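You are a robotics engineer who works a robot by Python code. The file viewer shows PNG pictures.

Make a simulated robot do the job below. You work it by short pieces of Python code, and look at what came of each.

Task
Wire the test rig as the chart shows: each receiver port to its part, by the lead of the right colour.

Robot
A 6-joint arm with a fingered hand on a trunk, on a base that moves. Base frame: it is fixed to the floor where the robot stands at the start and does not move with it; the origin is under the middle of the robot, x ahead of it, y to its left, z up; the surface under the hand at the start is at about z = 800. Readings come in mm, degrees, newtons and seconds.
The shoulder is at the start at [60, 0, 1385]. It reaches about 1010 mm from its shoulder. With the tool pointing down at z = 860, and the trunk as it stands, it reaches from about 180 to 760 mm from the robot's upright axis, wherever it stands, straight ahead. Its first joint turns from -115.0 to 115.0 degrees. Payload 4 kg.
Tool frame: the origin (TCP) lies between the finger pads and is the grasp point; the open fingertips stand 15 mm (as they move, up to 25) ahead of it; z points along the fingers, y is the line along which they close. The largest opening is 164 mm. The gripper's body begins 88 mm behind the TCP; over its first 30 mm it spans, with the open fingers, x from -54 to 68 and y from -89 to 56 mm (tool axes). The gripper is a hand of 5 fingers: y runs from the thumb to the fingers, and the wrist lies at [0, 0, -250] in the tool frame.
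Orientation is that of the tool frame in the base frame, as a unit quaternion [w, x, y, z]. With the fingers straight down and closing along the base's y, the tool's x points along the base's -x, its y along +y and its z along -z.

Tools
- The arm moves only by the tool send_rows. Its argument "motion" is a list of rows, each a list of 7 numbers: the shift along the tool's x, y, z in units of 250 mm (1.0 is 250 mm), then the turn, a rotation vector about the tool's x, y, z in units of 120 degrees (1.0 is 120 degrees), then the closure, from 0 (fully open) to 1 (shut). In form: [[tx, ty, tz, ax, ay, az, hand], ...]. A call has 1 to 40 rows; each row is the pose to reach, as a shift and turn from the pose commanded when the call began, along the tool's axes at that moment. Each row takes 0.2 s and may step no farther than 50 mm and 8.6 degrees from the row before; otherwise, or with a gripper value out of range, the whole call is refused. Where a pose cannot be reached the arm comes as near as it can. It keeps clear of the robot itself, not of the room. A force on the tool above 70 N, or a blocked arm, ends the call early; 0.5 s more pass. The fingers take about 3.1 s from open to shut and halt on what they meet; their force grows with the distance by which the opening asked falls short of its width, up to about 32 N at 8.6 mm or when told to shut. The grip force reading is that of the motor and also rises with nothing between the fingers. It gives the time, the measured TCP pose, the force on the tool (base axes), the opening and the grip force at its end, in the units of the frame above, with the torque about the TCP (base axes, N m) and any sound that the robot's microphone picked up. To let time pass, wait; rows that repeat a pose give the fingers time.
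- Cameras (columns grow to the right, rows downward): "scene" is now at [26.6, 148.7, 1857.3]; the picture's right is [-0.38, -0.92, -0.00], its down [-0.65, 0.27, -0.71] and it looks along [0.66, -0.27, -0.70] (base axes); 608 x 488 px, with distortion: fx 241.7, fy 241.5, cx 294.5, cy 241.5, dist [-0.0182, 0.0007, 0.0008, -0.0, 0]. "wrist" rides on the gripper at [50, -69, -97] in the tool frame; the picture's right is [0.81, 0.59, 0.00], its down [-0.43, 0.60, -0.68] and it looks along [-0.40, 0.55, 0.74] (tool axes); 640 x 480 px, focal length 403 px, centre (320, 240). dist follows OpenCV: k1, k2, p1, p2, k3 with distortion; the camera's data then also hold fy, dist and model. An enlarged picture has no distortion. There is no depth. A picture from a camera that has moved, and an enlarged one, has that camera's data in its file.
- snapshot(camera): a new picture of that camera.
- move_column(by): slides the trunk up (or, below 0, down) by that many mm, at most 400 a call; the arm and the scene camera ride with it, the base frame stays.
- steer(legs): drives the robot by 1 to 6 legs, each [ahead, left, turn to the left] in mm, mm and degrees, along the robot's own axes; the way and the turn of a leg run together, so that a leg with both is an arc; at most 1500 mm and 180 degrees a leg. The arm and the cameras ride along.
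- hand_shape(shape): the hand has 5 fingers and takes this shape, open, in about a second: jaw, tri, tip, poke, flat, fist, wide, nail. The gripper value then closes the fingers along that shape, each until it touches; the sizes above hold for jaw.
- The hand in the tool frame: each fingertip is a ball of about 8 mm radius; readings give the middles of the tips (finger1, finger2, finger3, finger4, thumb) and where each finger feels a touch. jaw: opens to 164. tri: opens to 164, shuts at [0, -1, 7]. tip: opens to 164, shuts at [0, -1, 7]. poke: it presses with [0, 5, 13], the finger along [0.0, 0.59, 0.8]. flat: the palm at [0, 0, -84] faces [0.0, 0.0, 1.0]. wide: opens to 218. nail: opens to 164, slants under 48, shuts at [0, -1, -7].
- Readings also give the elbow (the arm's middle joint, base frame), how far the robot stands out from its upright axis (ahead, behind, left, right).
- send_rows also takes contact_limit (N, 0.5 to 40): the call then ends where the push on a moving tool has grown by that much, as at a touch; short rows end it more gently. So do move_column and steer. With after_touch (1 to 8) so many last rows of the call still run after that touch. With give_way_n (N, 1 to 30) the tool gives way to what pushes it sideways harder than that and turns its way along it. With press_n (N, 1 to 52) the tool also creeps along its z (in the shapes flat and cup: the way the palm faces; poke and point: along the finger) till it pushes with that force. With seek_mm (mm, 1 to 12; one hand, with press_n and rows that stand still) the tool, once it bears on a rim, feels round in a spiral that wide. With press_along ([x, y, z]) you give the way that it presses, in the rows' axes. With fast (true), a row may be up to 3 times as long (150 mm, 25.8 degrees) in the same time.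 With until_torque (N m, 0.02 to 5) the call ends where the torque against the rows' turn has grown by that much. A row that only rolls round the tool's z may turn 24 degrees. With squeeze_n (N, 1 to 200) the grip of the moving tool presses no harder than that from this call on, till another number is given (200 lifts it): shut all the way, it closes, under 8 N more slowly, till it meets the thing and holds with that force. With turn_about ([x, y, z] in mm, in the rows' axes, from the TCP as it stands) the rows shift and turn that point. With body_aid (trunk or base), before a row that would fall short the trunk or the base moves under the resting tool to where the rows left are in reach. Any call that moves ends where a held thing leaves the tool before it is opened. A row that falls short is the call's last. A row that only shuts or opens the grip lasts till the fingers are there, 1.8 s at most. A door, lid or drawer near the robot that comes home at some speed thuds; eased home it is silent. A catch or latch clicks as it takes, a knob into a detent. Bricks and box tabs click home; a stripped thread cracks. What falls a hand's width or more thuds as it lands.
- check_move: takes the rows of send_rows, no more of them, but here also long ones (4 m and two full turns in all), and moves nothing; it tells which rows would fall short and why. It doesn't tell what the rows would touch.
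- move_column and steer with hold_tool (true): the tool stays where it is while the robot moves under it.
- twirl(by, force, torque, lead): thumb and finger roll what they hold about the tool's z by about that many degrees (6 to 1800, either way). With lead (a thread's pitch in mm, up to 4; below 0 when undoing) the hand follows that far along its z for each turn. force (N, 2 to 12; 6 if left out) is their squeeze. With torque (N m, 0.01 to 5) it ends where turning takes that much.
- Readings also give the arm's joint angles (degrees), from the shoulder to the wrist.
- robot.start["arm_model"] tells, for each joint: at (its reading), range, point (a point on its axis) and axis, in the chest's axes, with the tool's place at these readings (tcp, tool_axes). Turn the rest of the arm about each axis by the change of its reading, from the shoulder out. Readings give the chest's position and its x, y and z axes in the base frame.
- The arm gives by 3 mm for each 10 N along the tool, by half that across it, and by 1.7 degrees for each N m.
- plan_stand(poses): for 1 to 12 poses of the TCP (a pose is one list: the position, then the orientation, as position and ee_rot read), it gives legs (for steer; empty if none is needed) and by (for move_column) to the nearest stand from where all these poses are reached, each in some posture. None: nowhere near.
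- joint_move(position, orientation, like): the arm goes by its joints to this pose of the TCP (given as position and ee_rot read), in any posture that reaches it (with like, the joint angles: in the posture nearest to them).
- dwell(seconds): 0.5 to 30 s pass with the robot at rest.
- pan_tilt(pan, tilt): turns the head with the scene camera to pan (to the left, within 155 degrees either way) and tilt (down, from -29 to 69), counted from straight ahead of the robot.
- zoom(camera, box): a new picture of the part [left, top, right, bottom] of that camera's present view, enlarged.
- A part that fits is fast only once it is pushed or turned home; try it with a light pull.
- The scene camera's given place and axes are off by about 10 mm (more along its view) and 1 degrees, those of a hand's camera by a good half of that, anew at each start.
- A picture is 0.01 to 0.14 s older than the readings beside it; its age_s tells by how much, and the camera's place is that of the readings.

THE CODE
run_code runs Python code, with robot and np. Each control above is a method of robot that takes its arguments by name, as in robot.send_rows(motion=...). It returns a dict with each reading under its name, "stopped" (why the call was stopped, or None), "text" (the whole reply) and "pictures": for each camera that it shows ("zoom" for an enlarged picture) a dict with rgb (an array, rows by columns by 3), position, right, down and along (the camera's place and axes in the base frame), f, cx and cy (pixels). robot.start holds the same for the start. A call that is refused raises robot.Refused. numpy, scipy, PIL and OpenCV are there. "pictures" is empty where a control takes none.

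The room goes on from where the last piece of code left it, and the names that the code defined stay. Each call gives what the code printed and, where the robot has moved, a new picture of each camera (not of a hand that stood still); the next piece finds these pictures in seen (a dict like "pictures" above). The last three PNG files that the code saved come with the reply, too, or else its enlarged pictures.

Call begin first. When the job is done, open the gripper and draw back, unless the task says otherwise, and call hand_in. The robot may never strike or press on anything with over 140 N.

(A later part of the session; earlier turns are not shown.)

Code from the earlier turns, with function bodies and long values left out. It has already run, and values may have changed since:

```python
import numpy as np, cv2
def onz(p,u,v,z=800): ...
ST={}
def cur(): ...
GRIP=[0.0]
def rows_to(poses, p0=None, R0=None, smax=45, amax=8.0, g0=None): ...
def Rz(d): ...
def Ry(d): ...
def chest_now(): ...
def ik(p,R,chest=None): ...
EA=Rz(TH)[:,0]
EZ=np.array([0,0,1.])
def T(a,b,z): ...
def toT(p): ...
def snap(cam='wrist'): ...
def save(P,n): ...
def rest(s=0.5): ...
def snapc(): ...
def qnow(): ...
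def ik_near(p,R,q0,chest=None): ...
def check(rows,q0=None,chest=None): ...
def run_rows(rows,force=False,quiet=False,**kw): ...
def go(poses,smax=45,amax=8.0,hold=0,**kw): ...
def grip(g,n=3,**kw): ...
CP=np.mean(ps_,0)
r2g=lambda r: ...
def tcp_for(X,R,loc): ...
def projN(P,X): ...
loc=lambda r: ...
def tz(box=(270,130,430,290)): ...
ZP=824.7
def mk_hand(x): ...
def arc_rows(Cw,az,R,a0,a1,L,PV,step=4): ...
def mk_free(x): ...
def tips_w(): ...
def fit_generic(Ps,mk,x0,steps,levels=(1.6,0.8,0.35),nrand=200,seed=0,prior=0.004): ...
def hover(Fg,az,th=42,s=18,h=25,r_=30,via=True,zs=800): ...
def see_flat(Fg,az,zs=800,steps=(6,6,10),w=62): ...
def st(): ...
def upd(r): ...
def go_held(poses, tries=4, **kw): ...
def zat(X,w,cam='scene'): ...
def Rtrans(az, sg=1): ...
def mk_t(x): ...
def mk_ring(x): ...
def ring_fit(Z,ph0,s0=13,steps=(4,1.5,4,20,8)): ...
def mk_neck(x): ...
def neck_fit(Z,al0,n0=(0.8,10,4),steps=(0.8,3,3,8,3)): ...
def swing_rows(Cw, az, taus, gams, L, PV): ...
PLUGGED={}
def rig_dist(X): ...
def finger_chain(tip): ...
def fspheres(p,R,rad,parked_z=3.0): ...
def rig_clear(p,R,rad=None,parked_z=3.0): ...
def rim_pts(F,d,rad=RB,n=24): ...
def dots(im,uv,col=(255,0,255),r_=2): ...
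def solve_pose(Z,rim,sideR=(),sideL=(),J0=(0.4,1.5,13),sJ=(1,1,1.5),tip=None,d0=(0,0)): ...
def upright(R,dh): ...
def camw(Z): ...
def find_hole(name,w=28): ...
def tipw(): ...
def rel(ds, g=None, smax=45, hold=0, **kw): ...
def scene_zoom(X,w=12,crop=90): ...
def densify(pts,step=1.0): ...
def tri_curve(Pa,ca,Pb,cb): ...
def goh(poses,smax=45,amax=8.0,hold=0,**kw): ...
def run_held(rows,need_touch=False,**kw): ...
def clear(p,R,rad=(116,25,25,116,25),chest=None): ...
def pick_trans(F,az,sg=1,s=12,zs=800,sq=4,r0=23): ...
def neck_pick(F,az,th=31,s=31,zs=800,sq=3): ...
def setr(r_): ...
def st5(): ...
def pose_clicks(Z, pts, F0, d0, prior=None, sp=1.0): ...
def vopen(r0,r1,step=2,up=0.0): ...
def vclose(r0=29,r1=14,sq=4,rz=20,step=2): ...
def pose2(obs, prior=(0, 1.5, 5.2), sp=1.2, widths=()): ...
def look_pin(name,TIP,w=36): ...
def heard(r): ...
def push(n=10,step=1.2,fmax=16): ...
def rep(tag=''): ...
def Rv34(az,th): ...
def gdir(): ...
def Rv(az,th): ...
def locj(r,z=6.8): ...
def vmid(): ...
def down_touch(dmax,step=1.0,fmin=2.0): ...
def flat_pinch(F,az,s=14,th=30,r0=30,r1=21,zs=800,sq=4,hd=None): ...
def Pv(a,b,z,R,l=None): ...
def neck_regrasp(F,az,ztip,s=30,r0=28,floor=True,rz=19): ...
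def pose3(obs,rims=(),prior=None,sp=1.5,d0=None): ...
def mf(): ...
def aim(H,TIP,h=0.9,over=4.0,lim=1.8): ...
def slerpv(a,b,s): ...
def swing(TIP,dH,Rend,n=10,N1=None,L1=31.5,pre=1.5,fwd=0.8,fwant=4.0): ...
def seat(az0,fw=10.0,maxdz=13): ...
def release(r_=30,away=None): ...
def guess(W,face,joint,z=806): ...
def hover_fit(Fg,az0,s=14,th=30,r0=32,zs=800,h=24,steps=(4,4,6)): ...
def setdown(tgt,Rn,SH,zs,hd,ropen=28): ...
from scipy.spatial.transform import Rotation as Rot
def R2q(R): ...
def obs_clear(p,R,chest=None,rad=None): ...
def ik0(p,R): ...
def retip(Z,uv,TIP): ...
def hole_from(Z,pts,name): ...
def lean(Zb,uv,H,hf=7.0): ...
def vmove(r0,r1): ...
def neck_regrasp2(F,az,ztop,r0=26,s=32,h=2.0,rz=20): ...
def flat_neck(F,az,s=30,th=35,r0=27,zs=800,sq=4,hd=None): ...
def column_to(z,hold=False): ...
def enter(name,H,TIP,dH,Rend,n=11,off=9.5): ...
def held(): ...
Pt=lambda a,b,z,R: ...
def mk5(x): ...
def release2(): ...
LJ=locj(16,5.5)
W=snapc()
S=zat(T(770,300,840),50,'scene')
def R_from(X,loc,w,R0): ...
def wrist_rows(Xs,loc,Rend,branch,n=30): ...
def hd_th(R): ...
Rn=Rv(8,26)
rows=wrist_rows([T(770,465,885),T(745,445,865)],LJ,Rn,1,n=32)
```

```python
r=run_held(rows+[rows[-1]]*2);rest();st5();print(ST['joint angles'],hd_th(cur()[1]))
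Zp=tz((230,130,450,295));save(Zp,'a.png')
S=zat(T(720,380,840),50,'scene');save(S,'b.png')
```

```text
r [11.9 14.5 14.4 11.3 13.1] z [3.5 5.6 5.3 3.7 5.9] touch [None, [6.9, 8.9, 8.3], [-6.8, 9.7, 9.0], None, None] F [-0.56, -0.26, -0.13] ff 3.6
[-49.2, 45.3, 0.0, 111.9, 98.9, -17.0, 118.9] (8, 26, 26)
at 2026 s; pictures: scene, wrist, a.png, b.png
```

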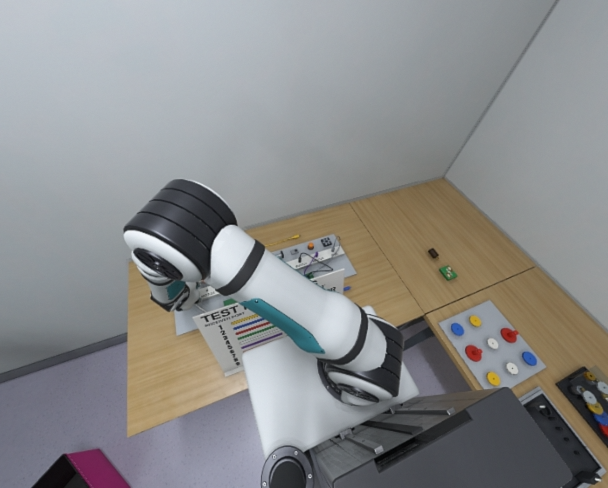

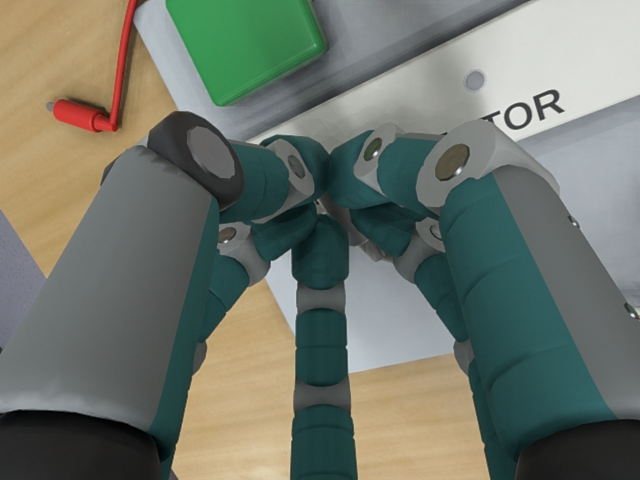

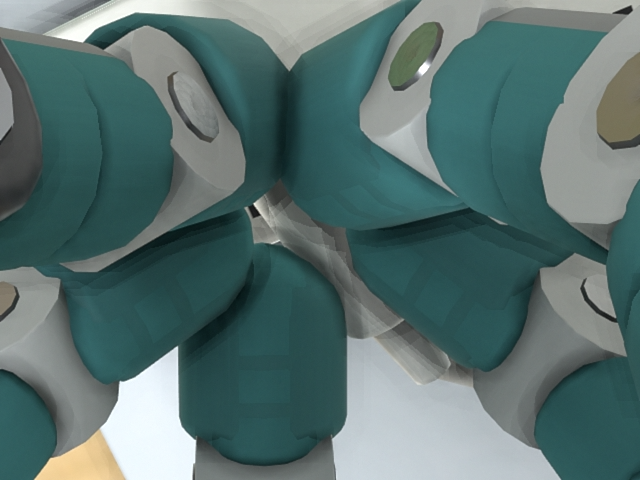

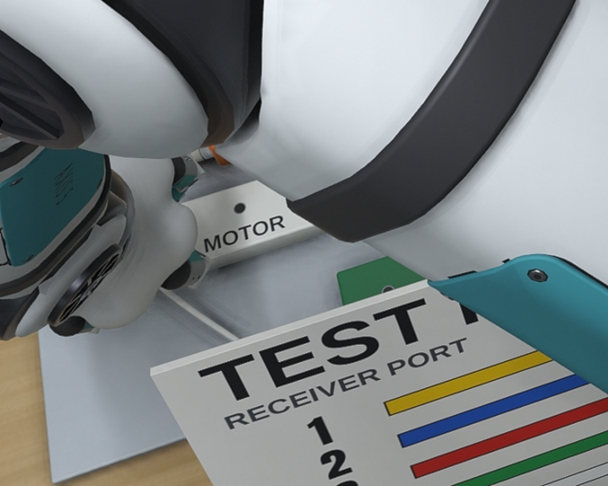

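```python
Fh,dh,e=pose_clicks(Zp,[(-24,(378,322)),(-34,(432,372))],[0,0,12],-gdir()*0.97+[0,0,.2],prior=[0,9.5,8.5],sp=0.7);SH=Fh-24*dh;print(Fh,dh,e,SH)
Rn=Rv(18,22);print(toT(Rn@dh))
for hd in (10,20):
  for b in (435,445,455):
    R_=Rv(hd,30);p_=tcp_for(T(735,b,826),R_,locj(28));print(hd,b,ik(p_,R_)[1].round(0),clear(p_,R_,(28,)*5))
```

```text
[-2.53 -2.15 10.39] [-0.12 -0.97  0.2 ] 0.8441200542553059 [ 0.3  21.19  5.55]
[0.89 0.41 0.18]
10 435 [-50.  50.   0. 113.  70. -20. 147.] 9.3285206944581
10 445 [-50.  50.   0. 112.  73. -20. 145.] 12.61942092351731
10 455 [-51.  51.   0. 110.  76. -20. 142.] 16.00617917026119
20 435 [-48.  49.   0. 115.  50. -18. 156.] 11.548092806755875
20 445 [-48.  50.   0. 114.  53. -17. 153.] 12.196960331819128
20 455 [-49.  50.   0. 112.  57. -17. 150.] 14.20605683772385
at 2026 s; pictures: none, as the robot has not moved
```

```python
Rn=Rv(12,20)
rows=wrist_rows([tcp_for(T(740.5,444,ZP+20),Rn,SH)+Rn@LJ],LJ,Rn,1,n=6);print(check(rows));run_held(rows+[rows[-1]])
F,az,sc=setdown(T(740.5,444,ZP+6),Rn,SH,ZP,18,28);print(ST['joint angles'])
```

```text
wrist [ 98. -17. 120.] -> [124. -13.  88.]
{'ok': True, 'margin': np.float64(35.8), 'step': np.float64(5.2), 'clear': np.float64(40.8), 'q': array([-46.58,  48.22,   0.  , 107.36, 123.86, -13.47,  88.36])}
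down 4.0 [751.71 447.3  837.08]
r [11.9 14.1 14.2 11.3 13.1] z [3.5 5.  5.3 3.7 5.9] touch [None, [6.5, 9.3, 7.5], [-7.0, 8.9, 9.5], None, None] F [-0.6, 1.1, 2.1] ff 4.0
None
r [27.5 28.5 28.1 28.7 28. ] z [6.7 6.8 7.5 5.6 6.7] touch None F [-0.3, -0.25, -0.1] ff 0.1
fit [764.97 449.81 830.7 ] 11.7 0.49 [749.84 447.01 835.74]
[-45.9, 49.9, 0.0, 105.1, 126.1, -13.9, 85.5]
at 2037 s; pictures: scene, wrist, a.png
```

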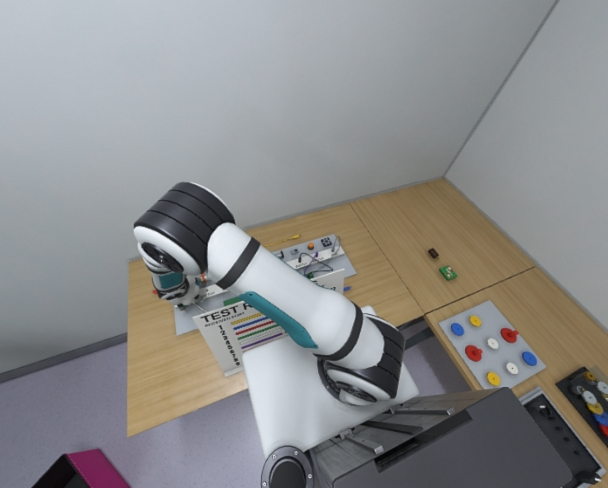

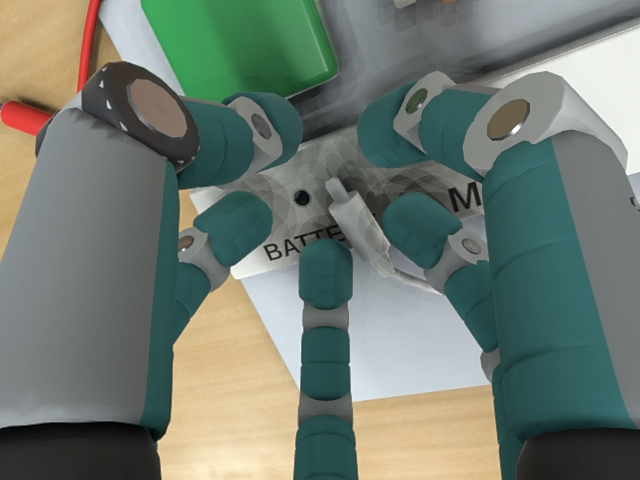

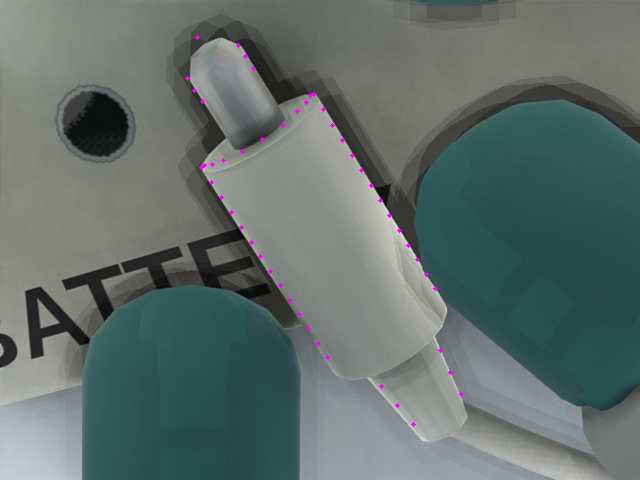

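```python
Rn=Rv(7,29);m=vmid()
rows=wrist_rows([T(*m)+EZ*1.5-EA*4],locj(28),Rn,1,n=7);c=check(rows);print(c);run_rows(rows+[rows[-1]])
X=F-Rz(az)@EA*32.5;X[2]=826.2;p_=tcp_for(X,Rn,locj(28));setr(28);print(clear(p_,Rn,(28,)*5),rig_clear(p_,Rn))
im=neck_regrasp(F,az,ZP+1.5,s=32.5,r0=28,floor=False,rz=19);save(im,'a.png')
grip(1.0,n=4,squeeze_n=4);st5()
Z=tz((220,100,440,290));save(Z,'b.png');print(vmid())
rel([EZ*4,EZ*10,EZ*22],smax=3,hold=2);rest();st5()
Z=tz((220,70,440,260));save(Z,'c.png')
```

```text
wrist [126. -14.  86.] -> [ 85. -19. 134.]
{'ok': True, 'margin': np.float64(37.2), 'step': np.float64(7.0), 'clear': np.float64(28.9), 'q': array([-49.79,  49.55,   0.  , 109.78,  85.4 , -19.27, 133.9 ])}
15.623252256883333 [ 8.94  0.19  4.14  8.94 18.32]
at [732.43 443.92 828.64] want [733.14 443.22 830.7 ]
None
r [10.8 14.4 15.3 12.6 15.6] z [3.3 6.  6.2 5.1 6.2] touch [[6.7, 2.3, 6.1], [3.9, 9.5, 5.6], [-3.8, 8.6, 5.7], [-6.7, -2.8, 8.8], [-1.3, -16.3, 15.0]] F [0.4, 0.1, 1.8] ff 4.1
r [ 9.6 14.4 15.3 12.6 15.6] z [3.6 6.  6.2 5.1 6.2] touch [[6.6, 1.3, 5.5], [3.7, 9.9, 4.4], [-3.5, 9.1, 6.7], [-6.2, -2.1, 8.4], [-1.5, -16.5, 15.1]] F [0.35, -0.31, 1.49] ff 4.1
[731.75 443.22 830.39]
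r [10.4 14.4 13.9 10.9 13. ] z [4.4 6.  6.2 4.7 6.5] touch [None, [5.1, 7.6, 4.9], [-5.1, 7.3, 5.3], None, None] F [0.04, -0.13, -0.4] ff 3.9
at 2048 s; pictures: scene, wrist, a.png, b.png, c.png
```

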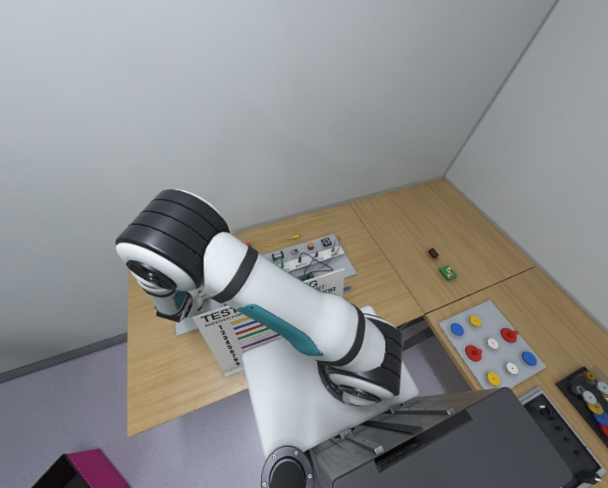

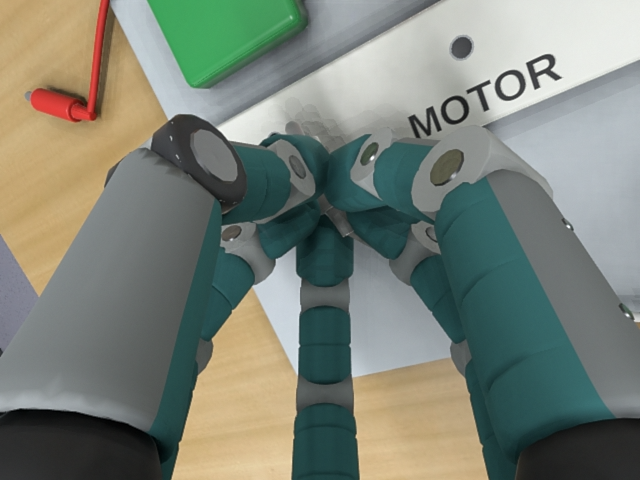

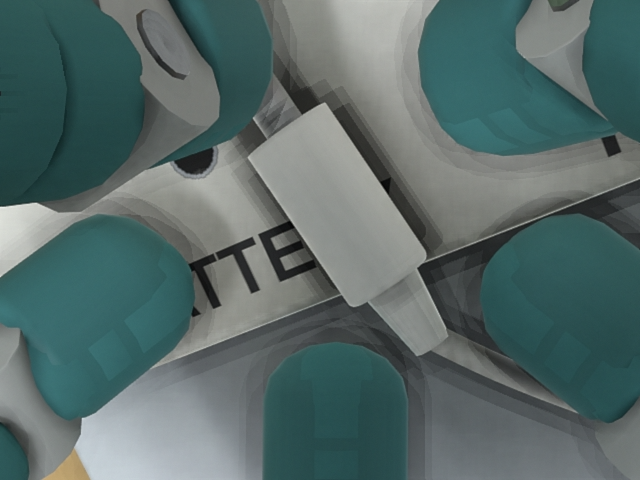

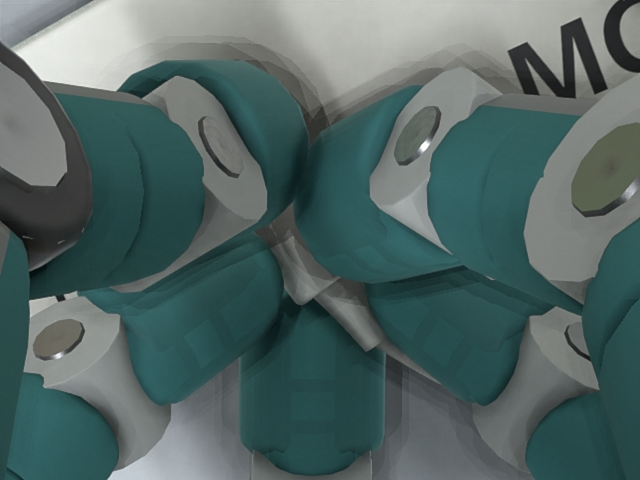

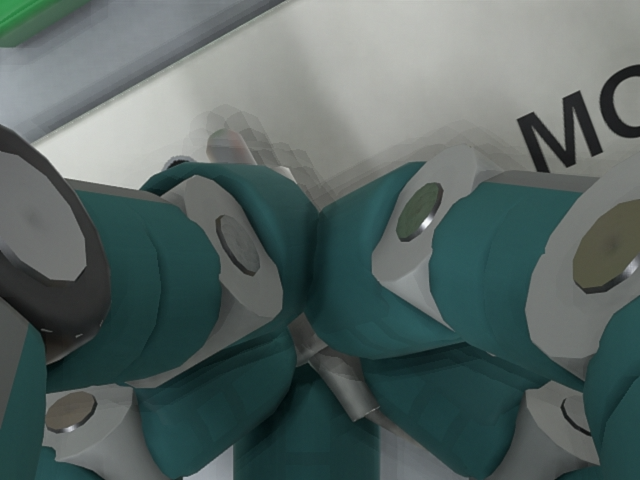

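```python
grip(1.0,n=4,squeeze_n=6);st5()
LJ=locj(9,5.5);setr(14)
Rn=Rv(48,-14)
rows=wrist_rows([T(745,420,885),T(755,300,890)],LJ,Rn,0,n=32);c=check(rows);print(c);print([hd_th(r[1]) for r in rows[::4]])
if c['ok']:
    run_held(rows+[rows[-1]]*2);rest();st5();print(ST['joint angles'])
    Za=tz((250,90,350,165));Zb=tz((280,175,380,250));save(Za,'a.png');save(Zb,'b.png')
```

```text
r [ 9.8 13.2 12.5  9.9 11.2] z [3.4 4.6 4.8 5.6 6.5] touch [[4.9, -1.1, 5.0], [4.5, 7.0, 5.2], [-3.3, 7.1, 6.0], [-4.7, -2.4, 6.6], None] F [0.17, 0.19, -0.18] ff 6.2
wrist [ 83. -20. 138.] -> [ -5.  47. 167.]
{'ok': True, 'margin': np.float64(4.9), 'step': np.float64(3.0), 'clear': np.float64(13.5), 'q': array([-30.89,  46.93,   0.  ,  99.33,  -5.44,  47.15, 167.08])}
[(8, 28, 28), (11, 25, 25), (14, 21, 22), (18, 16, 19), (23, 11, 15), (29, 5, 11), (36, -1, 7), (43, -8, 9)]
r [ 9.8 11.7 11.7  9.9 11.2] z [3.4 4.5 5.8 5.6 6.5] touch [None, [3.5, 6.9, 5.0], [-4.0, 5.3, 6.1], None, None] F [-0.34, 0.05, 0.11] ff 6.3
[-31.0, 46.7, 0.0, 99.3, -5.5, 47.4, 167.3]
at 2056 s; pictures: scene, wrist, a.png, b.png
```

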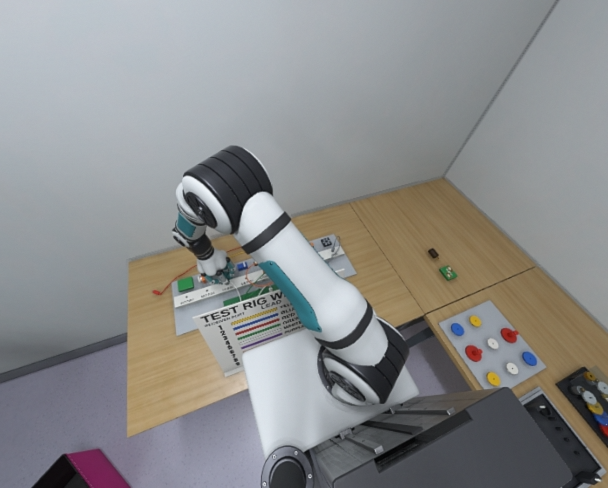

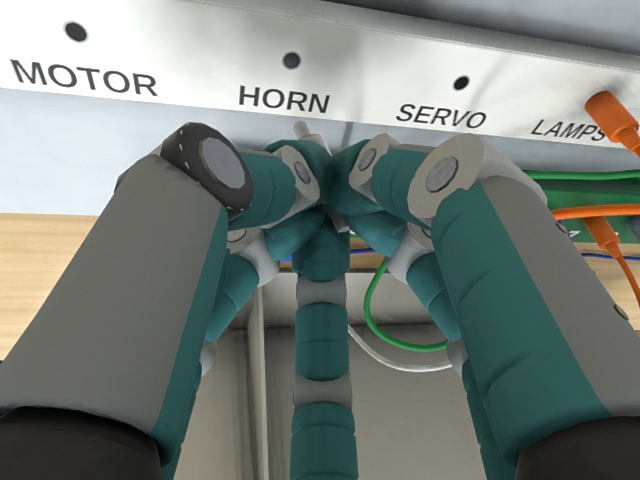

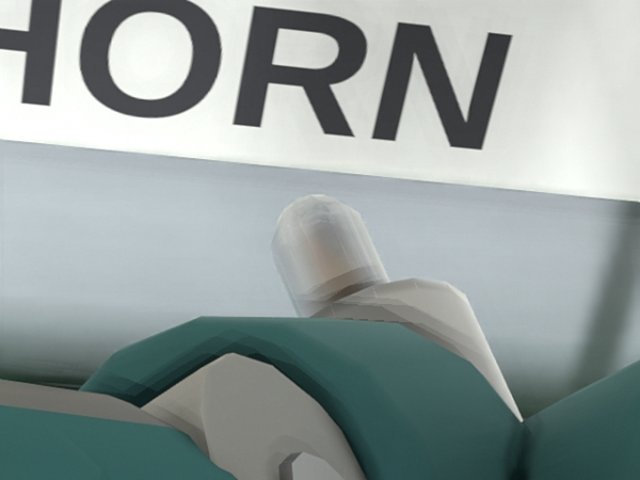

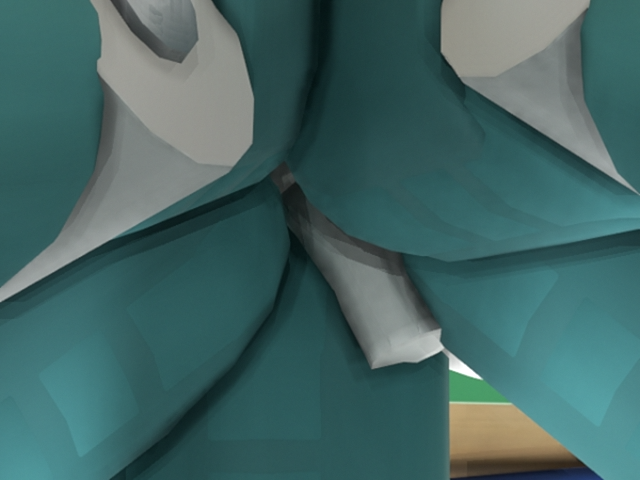

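```python
F,d=pose3([(Za,6.9,(318,241)),(Zb,-34,(406,348))],prior=[0,6.3,5.5],sp=1.0)
TIP=F+6.9*d;dH=d
p,R=cur();print(toT(R@d),toT(p+R@TIP))
H,im=find_hole('HORN',w=24);save(im,'b.png')
t=H+EZ*10-(p+R@TIP);print(toT(t))
P_=[(p+t*[1,1,0.3],R,None),(p+t,R,None)];c=check(rows_to(P_,smax=4));print(c)
if c['ok']:
    rel([t*[1,1,0.3],t],smax=4,hold=2);rest();st5()
    Z,W,H2=look_pin('HORN',TIP);print(toT(H2-H))
```

```text
F [ -0.55 -10.74  27.95] d [-0.02 -0.61  0.8 ] tilt 37.3 tip [ -0.71 -14.92  33.43] J [0.25 9.85 0.9 ] res 0.09
[ 0.25  0.31 -0.92] [764.21 312.45 857.86]
hole HORN [ 0.47 -1.17  3.25] 0.6
[  5.9    0.75 -23.17]
{'ok': True, 'margin': np.float64(4.7), 'step': np.float64(0.5), 'clear': np.float64(138.9), 'q': array([-30.66,  50.25,   0.  ,  97.14,  -5.77,  45.89, 167.32])}
r [ 9.8 11.7 11.7  9.9 11.2] z [3.4 4.5 5.8 5.6 6.5] touch [None, [3.8, 7.1, 5.7], [-4.6, 5.8, 6.4], None, None] F [-0.18, 0.07, -0.1] ff 5.4
hole [ 0.36 -0.68] 0.58 tip px [317.41 308.29]
[-0.11  0.48  0.  ]
at 2059 s; pictures: scene, wrist, b.png, a.png
```

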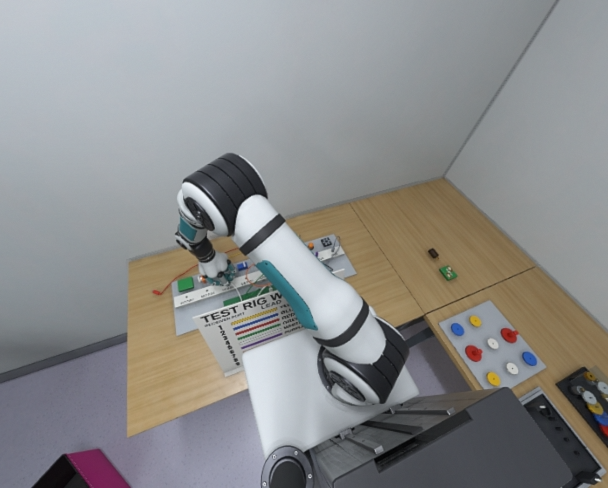

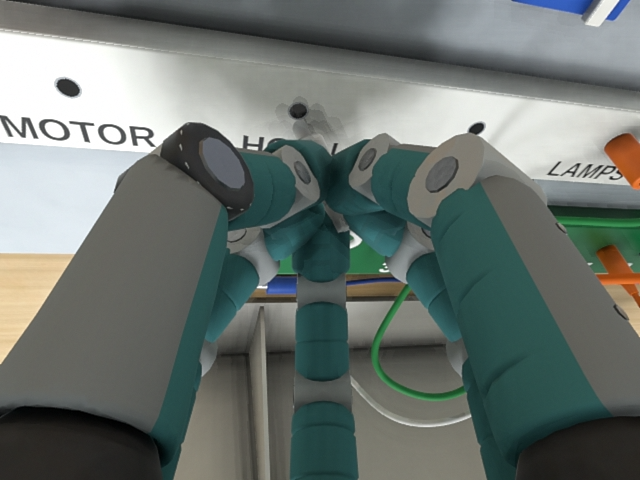

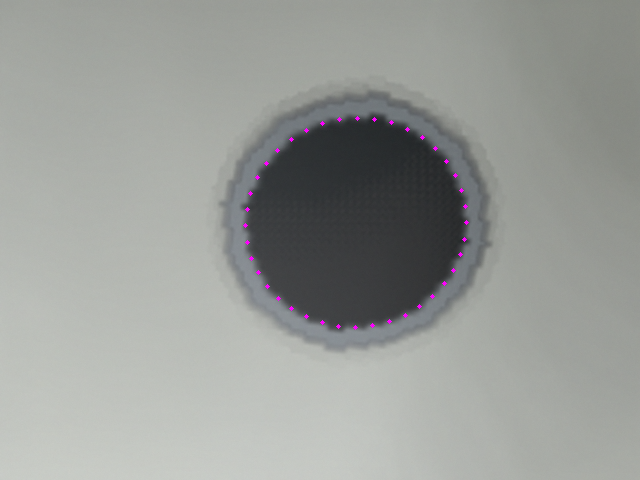

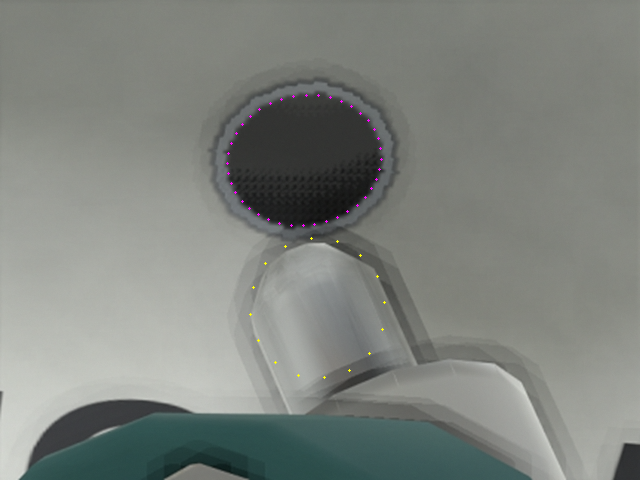

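```python
H=H2;TIP=retip(Z,(319,309),TIP)
grip(1.0,n=2,squeeze_n=5)
Zh,Zb=enter('HORN',H,TIP,dH,Rv(52,-6),n=10,off=6)
```

```text
t [ -0.8   -0.37 -10.59] los 39.0
along -0.8 [-0.45 -0.69  2.51]
hole [-1.04 -2.48] 0.45 tip px [319. 309.]
L0 35.1 N0 [0.15 6.4  5.5 ]
1 [-0.3 -1.3  0.8] 0.9 [] stopped in row 2: the held thing left th
2 [-0.5 -1.6  4.3] 0.8 [] 
3 [-0.3 -0.1  3.6] 0.9 [] 
4 [-0.7 -1.2  3.8] 1.0 [] 
5 [-0.8 -1.2  5. ] 0.7 [] 
6 [-0.7 -0.7  2.8] 1.1 [] 
7 [ 0.2 -1.4  2.7] 1.4 [] 
8 [-1.2 -0.5  3.3] 1.6 [] 
9 [-1.1 -0.1  4.3] 1.5 [] 
10 [-1.1 -0.6  4.1] 1.5 [] 
r [ 9.  11.7 11.7  9.9 11.2] z [3.3 5.9 5.8 5.6 6.5] touch [None, [4.9, 5.0, 6.3], [-5.6, 5.5, 9.1], None, None] F [-1.2, -0.2, 4.1] ff 4.8
at 2070 s; pictures: scene, wrist, a.png, b.png, c.png
```

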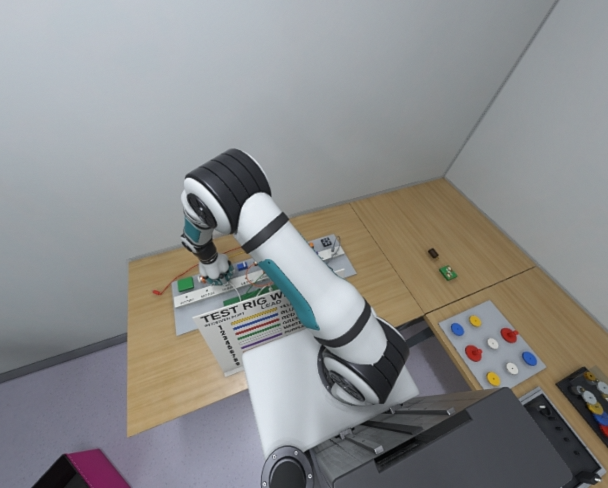

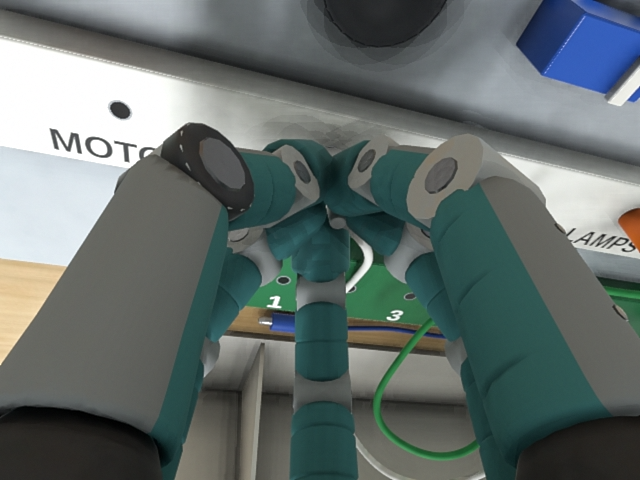

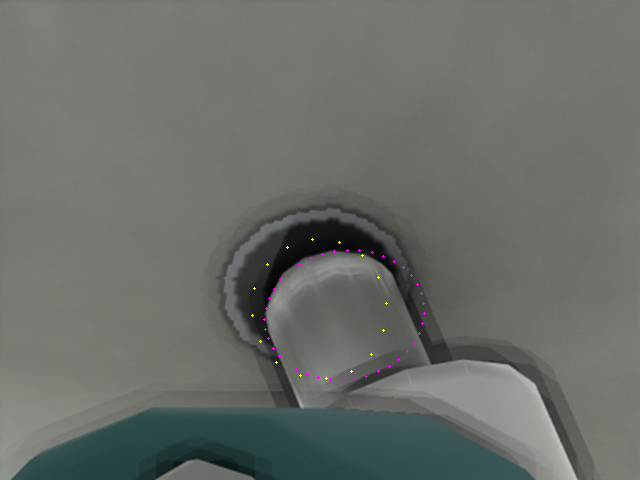

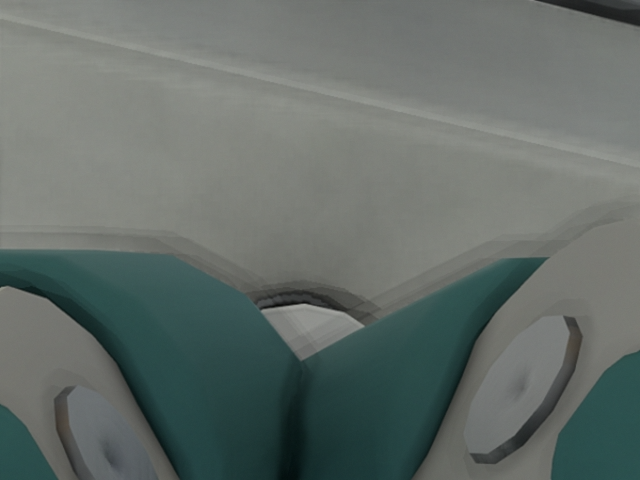

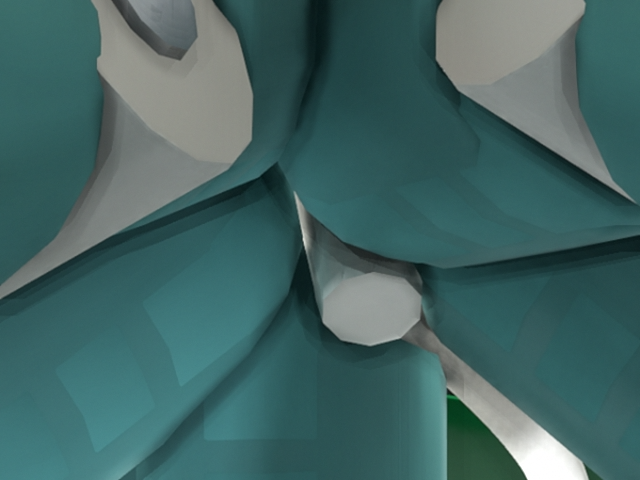

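```python
W=camw(Zh);print(projN(W,H))
Hh=onz(W,300,290+52,ZP);print(toT(Hh-H))
e=lean(Zb,(372,308),(Hh+H)/2);rel([-e*0.78-EZ],smax=2,hold=2)
ok=seat(50,fw=10,maxdz=18);st5()
Zh=tz((285,100,385,175));save(Zh,'a.png')
```

```text
[276.69 348.28]
[ 0.83 -1.2   0.01]
joint off [3.34 1.13 0.  ] deg 4.7
(0, 0) 3.4 [-0.1 -0.9  9.3] False
(1.6, 50) 5.8 [-0.5 -0.6  6.3] True
seated [-0.7 -2.3 11. ] [773.56 318.56 850.63]
r [ 9.  11.1 12.4  9.9 11.2] z [3.3 4.6 5.3 5.6 6.5] touch [None, [4.8, 5.7, 8.2], [-5.2, 5.1, 8.0], None, None] F [-1.5, -1.9, 11.0] ff 5.2
at 2077 s; pictures: scene, wrist, a.png
```

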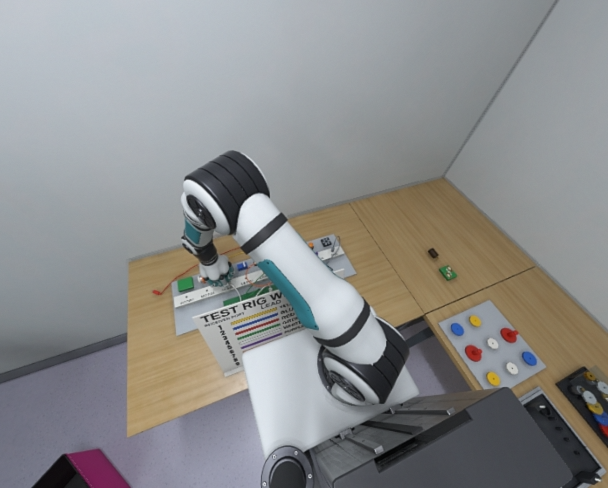

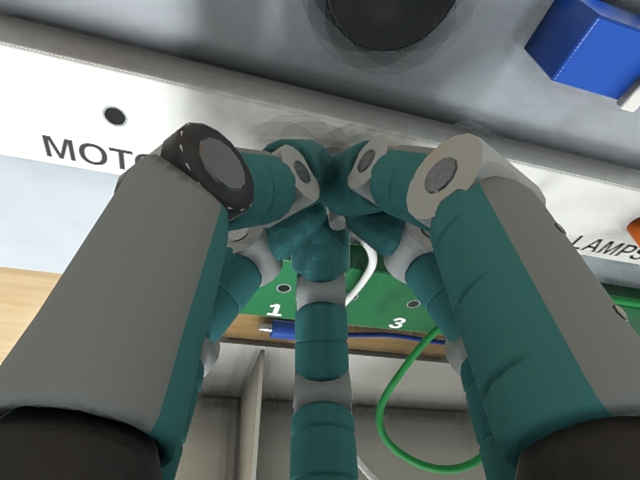

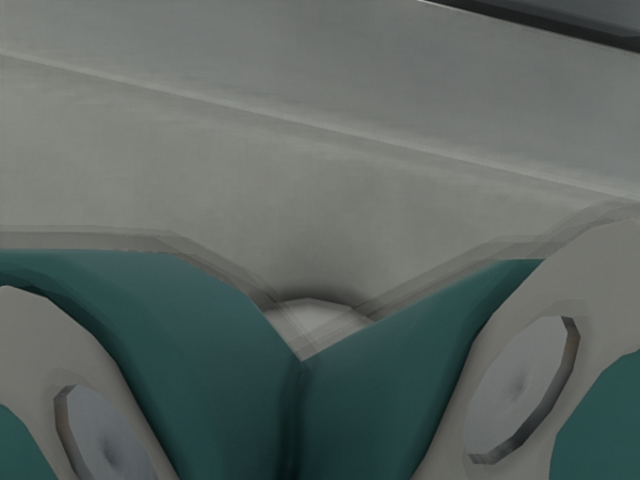

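```python
PLUGGED['HORN']='white';rel([EZ*3]);release(28)
go([(T(760,330,1030),Rv(110,10),r2g(50)),(T(700,330,1040),Rv(170,25),r2g(70))],hold=2);setr(70);rest()
W=snapc();save(W,'a.png')
go([(T(690,420,1000),Rv(130,25),None)],hold=2);rest()
W2=snapc();save(W2,'b.png')
S=zat(T(730,260,830),40,'scene');save(S,'c.png')
```

```text
r [28.3 28.4 28.  29.  28. ] z [5.5 5.7 6.6 5.7 7.4] touch None F [0.31, -0.35, -0.1] ff 0.1
r [28.3 28.4 28.  29.  28. ] z [5.5 5.7 6.6 5.7 7.4] touch None F [0.15, 0.32, 0.28] ff 0.1
at 2093 s; pictures: scene, wrist, a.png, b.png, c.png
```

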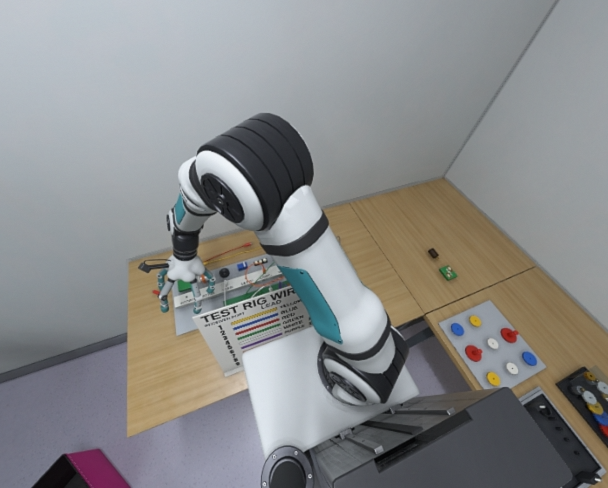

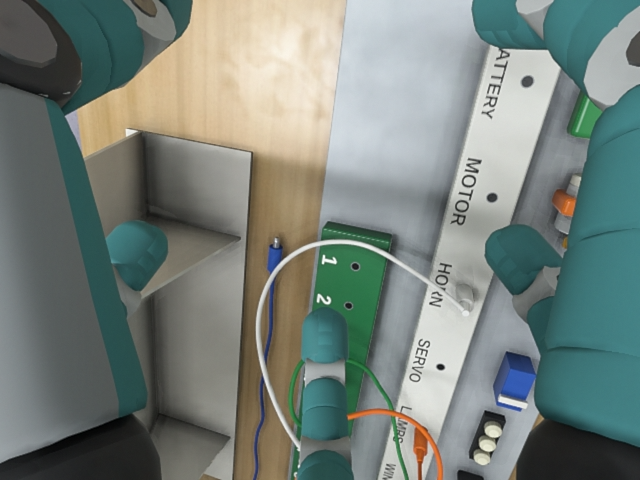

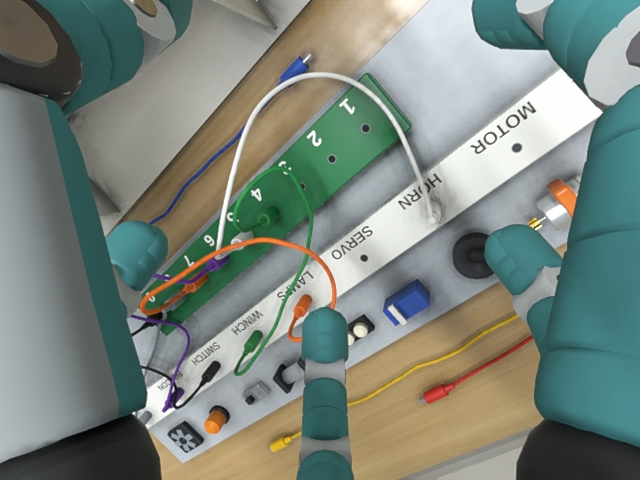

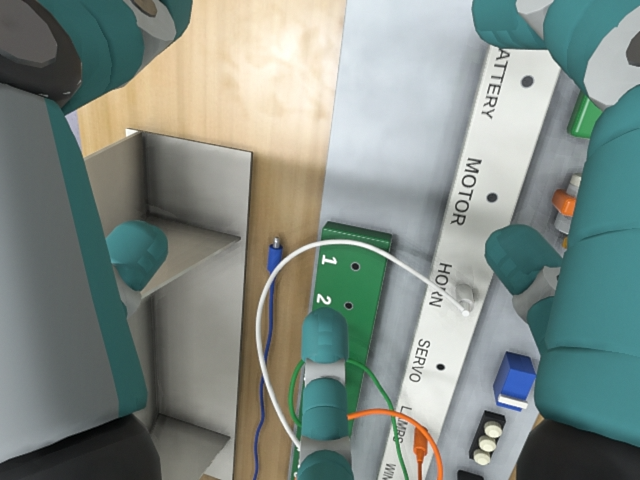

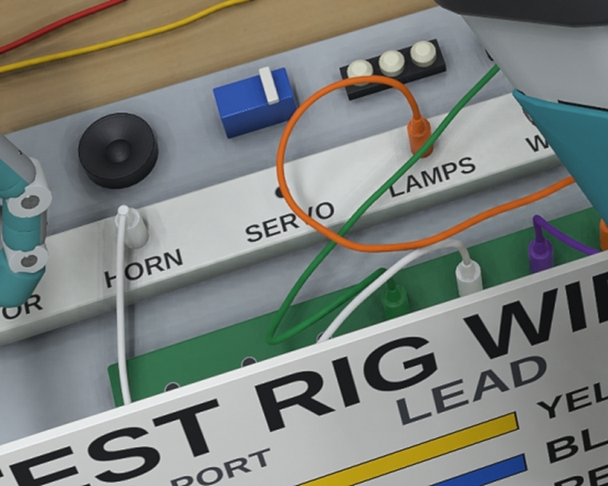

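```python
Fg,az=guess(W2,(276,249),(272,279),806);print(toT(Fg),az)
Fg1,az1=guess(W,(302,63),(280,80),806);print(toT(Fg1),az1)
for hd in (90,105,120,130,140):
  for th in (30,22):
    Rp=Rv(hd,th);X=Fg-Rz(az)@EA*16;X[2]=808;setr(27);p_=tcp_for(X,Rp,locj(27))
    print(hd,th,round(clear(p_,Rp,(27,)*5),1),round(clear(p_+EZ*60,Rp,(27,)*5),1),rig_clear(p_+[0,0,1],Rp).round(1),ik(p_,Rp)[0].round(0))
setr(70)
```

```text
[607.8 303.  806. ] 87.21828681778518
[607.41 303.97 806.  ] 80.43424876142772
90 30 -7.0 -7.7 [ 4.8  1.3  1.3 16.4 25.7] [-21.  48.   0. 137. 119.  32.  -9.]
90 22 -8.3 -7.7 [ 2.4  1.3  1.3 12.6 19.6] [-27.  45.   0. 137. 121.  23.  -4.]
105 30 -5.8 5.7 [ 9.8  0.6  1.3 16.4 25.7] [-20.  48.   0. 133.  97.  30.  -3.]
105 22 -6.3 3.6 [ 7.9  1.3  1.3 12.6 19.6] [-26.  45.   0. 134.  99.  22.   2.]
120 30 -7.5 4.5 [16.4 -3.2  1.3 16.4 25.7] [-20.  48.   0. 129.  76.  31.   5.]
120 22 -5.4 1.3 [12.6  0.5  1.3 12.6 19.6] [-26.  46.   0. 131.  78.  23.   8.]
130 30 -8.5 5.3 [16.4 -3.9  1.3 16.4 25.7] [-21.  49.   0. 126.  63.  32.   9.]
130 22 -7.8 1.4 [12.6 -0.2  1.3 12.6 19.6] [-26.  46.   0. 129.  65.  24.  12.]
140 30 -6.7 7.2 [16.4 -4.   1.3 16.4 25.7] [-22.  50.   0. 123.  53.  34.  11.]
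140 22 -6.9 3.4 [12.6  0.2  1.3 12.6 19.6] [-27.  47.   0. 127.  54.  25.  14.]
at 2093 s; pictures: none, as the robot has not moved
```

```python
P_=[(T(740,300,1060),Rv(180,10),r2g(50)),(T(740,0,1060),Rv(220,10),None),(T(640,-130,1000),Rv(240,25),r2g(50))]
print(check(rows_to(P_)))
go(P_,hold=2);setr(50);rest()
W=snapc();save(W,'a.png')
S=zat(T(650,-150,830),45,'scene');save(S,'c.png')
```

```text
{'ok': True, 'margin': np.float64(13.6), 'step': np.float64(9.5), 'clear': np.float64(56.6), 'q': array([ 17.47,  17.89,   0.  , 133.41, -38.52,  41.24, -45.31])}
at 2098 s; pictures: scene, wrist, a.png, c.png
```

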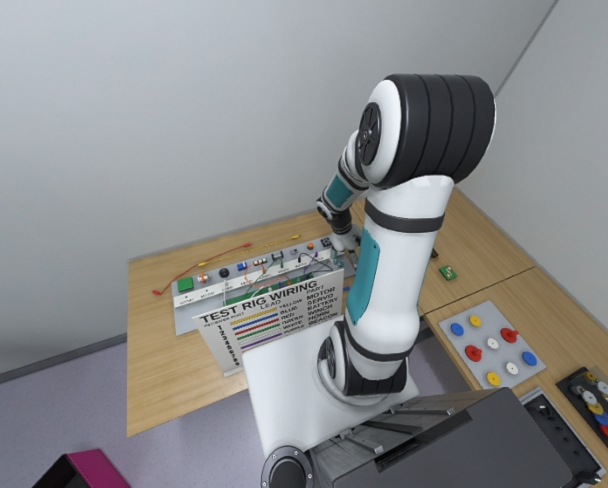

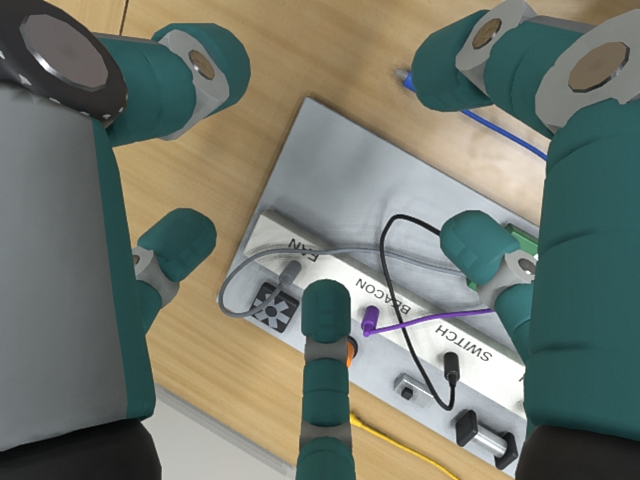

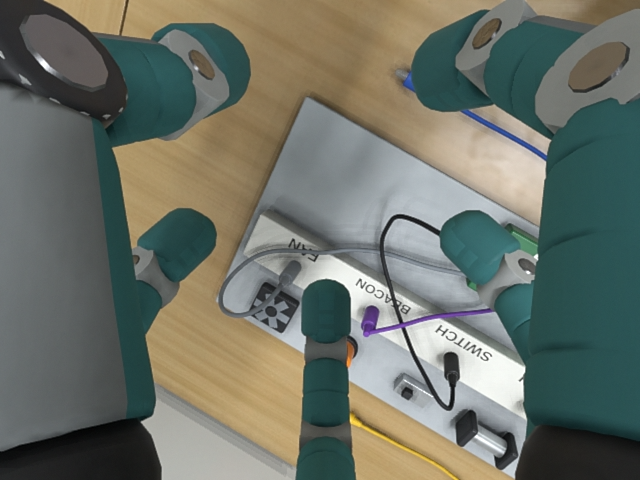

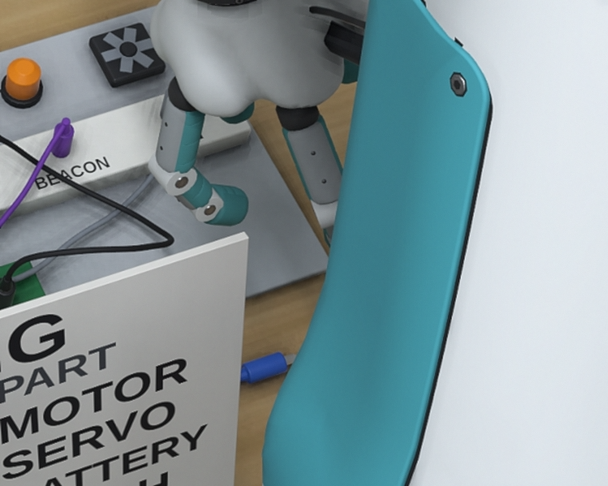

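```python
Fg=onz(W,408,79,806);print(toT(Fg));az=272
for hd in (270,260,250,240):
  for th in (30,22):
    Rp=Rv(hd,th);X=Fg-Rz(az)@EA*16;X[2]=808;setr(27);p_=tcp_for(X,Rp,locj(27))
    print(hd,th,round(clear(p_,Rp,(27,)*5),1),round(clear(p_+EZ*40,Rp,(27,)*5),1),rig_clear(p_+[0,0,1],Rp).round(1),ik(p_,Rp)[0].round(0))
setr(50)
```

```text
[ 601.09 -135.91  806.  ]
270 30 -8.9 -13.1 [16.4  1.3  1.3 16.4 25.7] [  17.   48.    0.  139. -118.   33.   12.]
270 22 -11.7 -12.5 [12.6  1.3  1.3 12.6 19.6] [  24.   45.    0.  139. -122.   24.    9.]
260 30 8.0 5.7 [16.4  1.3  1.3 16.4 25.7] [  17.   48.    0.  137. -104.   31.    8.]
260 22 0.5 0.6 [12.6  1.3  1.3 12.6 19.6] [  23.   45.    0.  137. -108.   23.    6.]
250 30 24.7 23.3 [16.4  1.3  1.3 16.4 25.7] [ 16.  48.   0. 134. -89.  30.   3.]
250 22 12.6 12.8 [12.6  1.3  1.3 12.6 19.6] [ 23.  45.   0. 135. -94.  22.   1.]
240 30 39.5 38.5 [16.4  1.3  1.3 16.4 25.7] [ 17.  48.   0. 131. -76.  30.  -2.]
240 22 24.5 24.6 [12.6  1.3  1.3 12.6 19.6] [ 23.  46.   0. 133. -79.  22.  -3.]
at 2098 s; pictures: none, as the robot has not moved
```

```python
Rp=Rv(250,30);setr(29);X=Fg-Rz(272)@EA*16;X[2]=808
cx=Rp@CP;cx[2]=0;cx/=np.linalg.norm(cx)
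go([(tcp_for(X+EZ*80+EA*10,Rp,locj(29)),Rp,r2g(29)),(tcp_for(X+EZ*26+cx*6,Rp,locj(29)),Rp,None)],smax=20,hold=3);rest()
F,az,sc,im=see_flat(Fg,272,zs=800,steps=(5,5,12),w=70);print(toT(F),az,sc);save(im,'a.png')
if sc>0.3 and abs(az-272)<10:
    flat_pinch(F,az,s=16,th=30,r0=29,zs=800,hd=254)
    rel([EZ*5,EZ*15],smax=5,hold=2);st5();print(held())
    Zp=tz((230,130,450,295));save(Zp,'b.png')
```

```text
[ 603.64 -138.34  806.  ] 269.2414662991571 0.5173956986498474
rig [17.47  1.26  1.26 17.47 27.49]
err [ 0.11 -0.07]
down 4.0 [ 605.19 -122.96  810.56]
r [30.1 28.4 29.2 29.3 28.8] z [6.4 5.5 6.3 7.3 7.3] touch [None, [11.7, 24.9, 15.2], [-12.2, 25.6, 15.3], None, None] F [0.2, 0.7, 1.3] ff 0.0
None
r [14.2 16.3 15.4 11.4 13.9] z [3.7 5.5 5.  3.8 5.1] touch [None, [6.9, 13.2, 6.7], [-7.1, 11.3, 7.0], None, None] F [0.0, 0.0, -0.1] ff 4.1
r [14.2 16.3 15.4 11.4 13.9] z [3.7 5.5 5.  3.8 5.1] touch [None, [5.3, 11.6, 6.6], [-7.1, 10.8, 6.5], None, None] F [-0.19, 0.03, 0.08] ff 4.1
True
at 2116 s; pictures: scene, wrist, a.png, b.png
```

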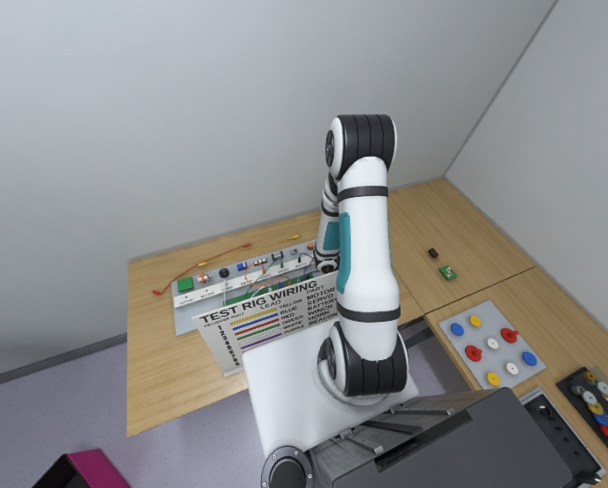

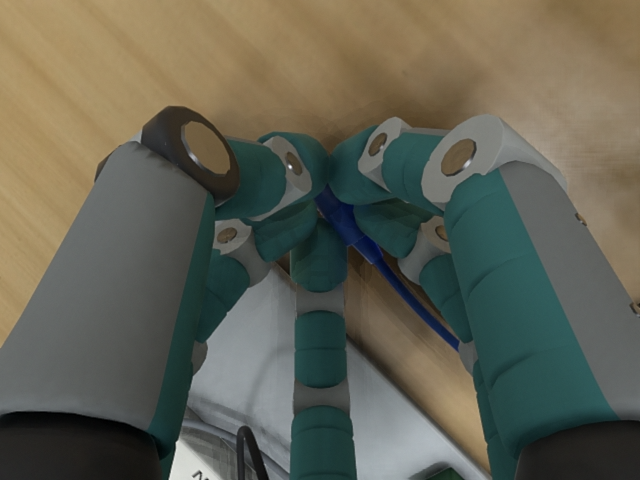

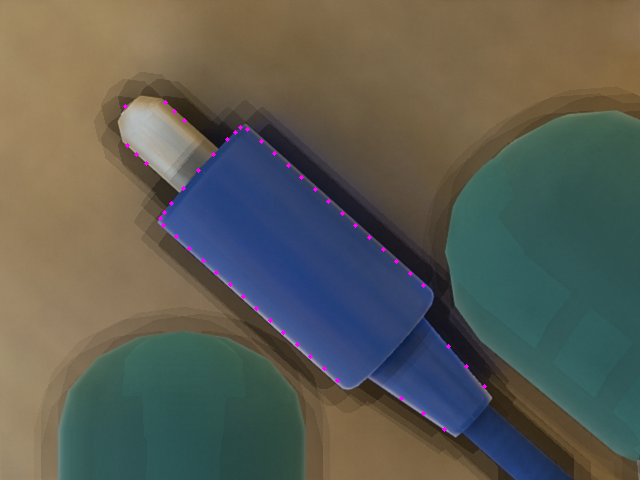

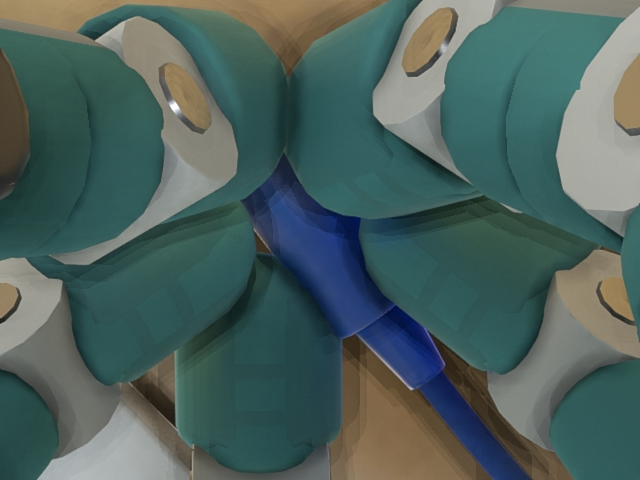

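```python
S=snap('scene')
for n_,uv in dict(black=(433,253),pcb=(448,272),panel1=(440,322),panel2=(490,301),panel3=(546,369),panel4=(478,398)).items(): print(n_,toT(onz(S,*uv,805)).round(0))
```

```text
black [ 613. -534.  805.]
pcb [ 514. -532.  805.]
panel1 [ 356. -363.  805.]
panel2 [ 354. -601.  805.]
panel3 [ 102. -597.  805.]
panel4 [ 120. -320.  805.]
at 2118 s; pictures: none, as the robot has not moved
```

```python
LJ=locj(16,5.5);setr(15)
grip(1.0,n=3,squeeze_n=6)
goh([Pv(608,-250,835,Rv(258,28)),Pv(612,-370,900,Rv(262,25)),Pv(620,-370,1000,Rv(262,20))],smax=14,amax=4,hold=1);st5()
column_to(1460,True)
P_=[Pv(630,-360,1150,Rv(255,15)),Pv(640,-350,1285,Rv(245,12))]
print(check(rows_to(P_,smax=15,amax=4)))
goh(P_,smax=12,amax=4,hold=2);rest(1);st5()
S=zat(T(650,-280,950),55,'scene');save(S,'a.png')
```

```text
r [10.4 15.7 15.5 10.9 11.9] z [3.  4.8 5.6 3.4 4.1] touch [None, [6.9, 10.2, 6.2], [-7.5, 8.9, 5.9], None, None] F [0.4, 0.7, 0.2] ff 6.0
{'ok': True, 'margin': np.float64(35.2), 'step': np.float64(6.4), 'clear': np.float64(251.8), 'q': array([  50.02,   22.08,    0.  ,  108.88,  -15.47,   44.88, -104.4 ])}
r [10.4 14.3 14.5  9.5 12.1] z [3.9 6.2 5.2 3.8 5.2] touch [None, [7.6, 9.1, 7.6], [-7.4, 7.9, 6.5], None, None] F [-0.13, 0.14, 0.11] ff 5.1
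at 2137 s; pictures: scene, wrist, a.png
```

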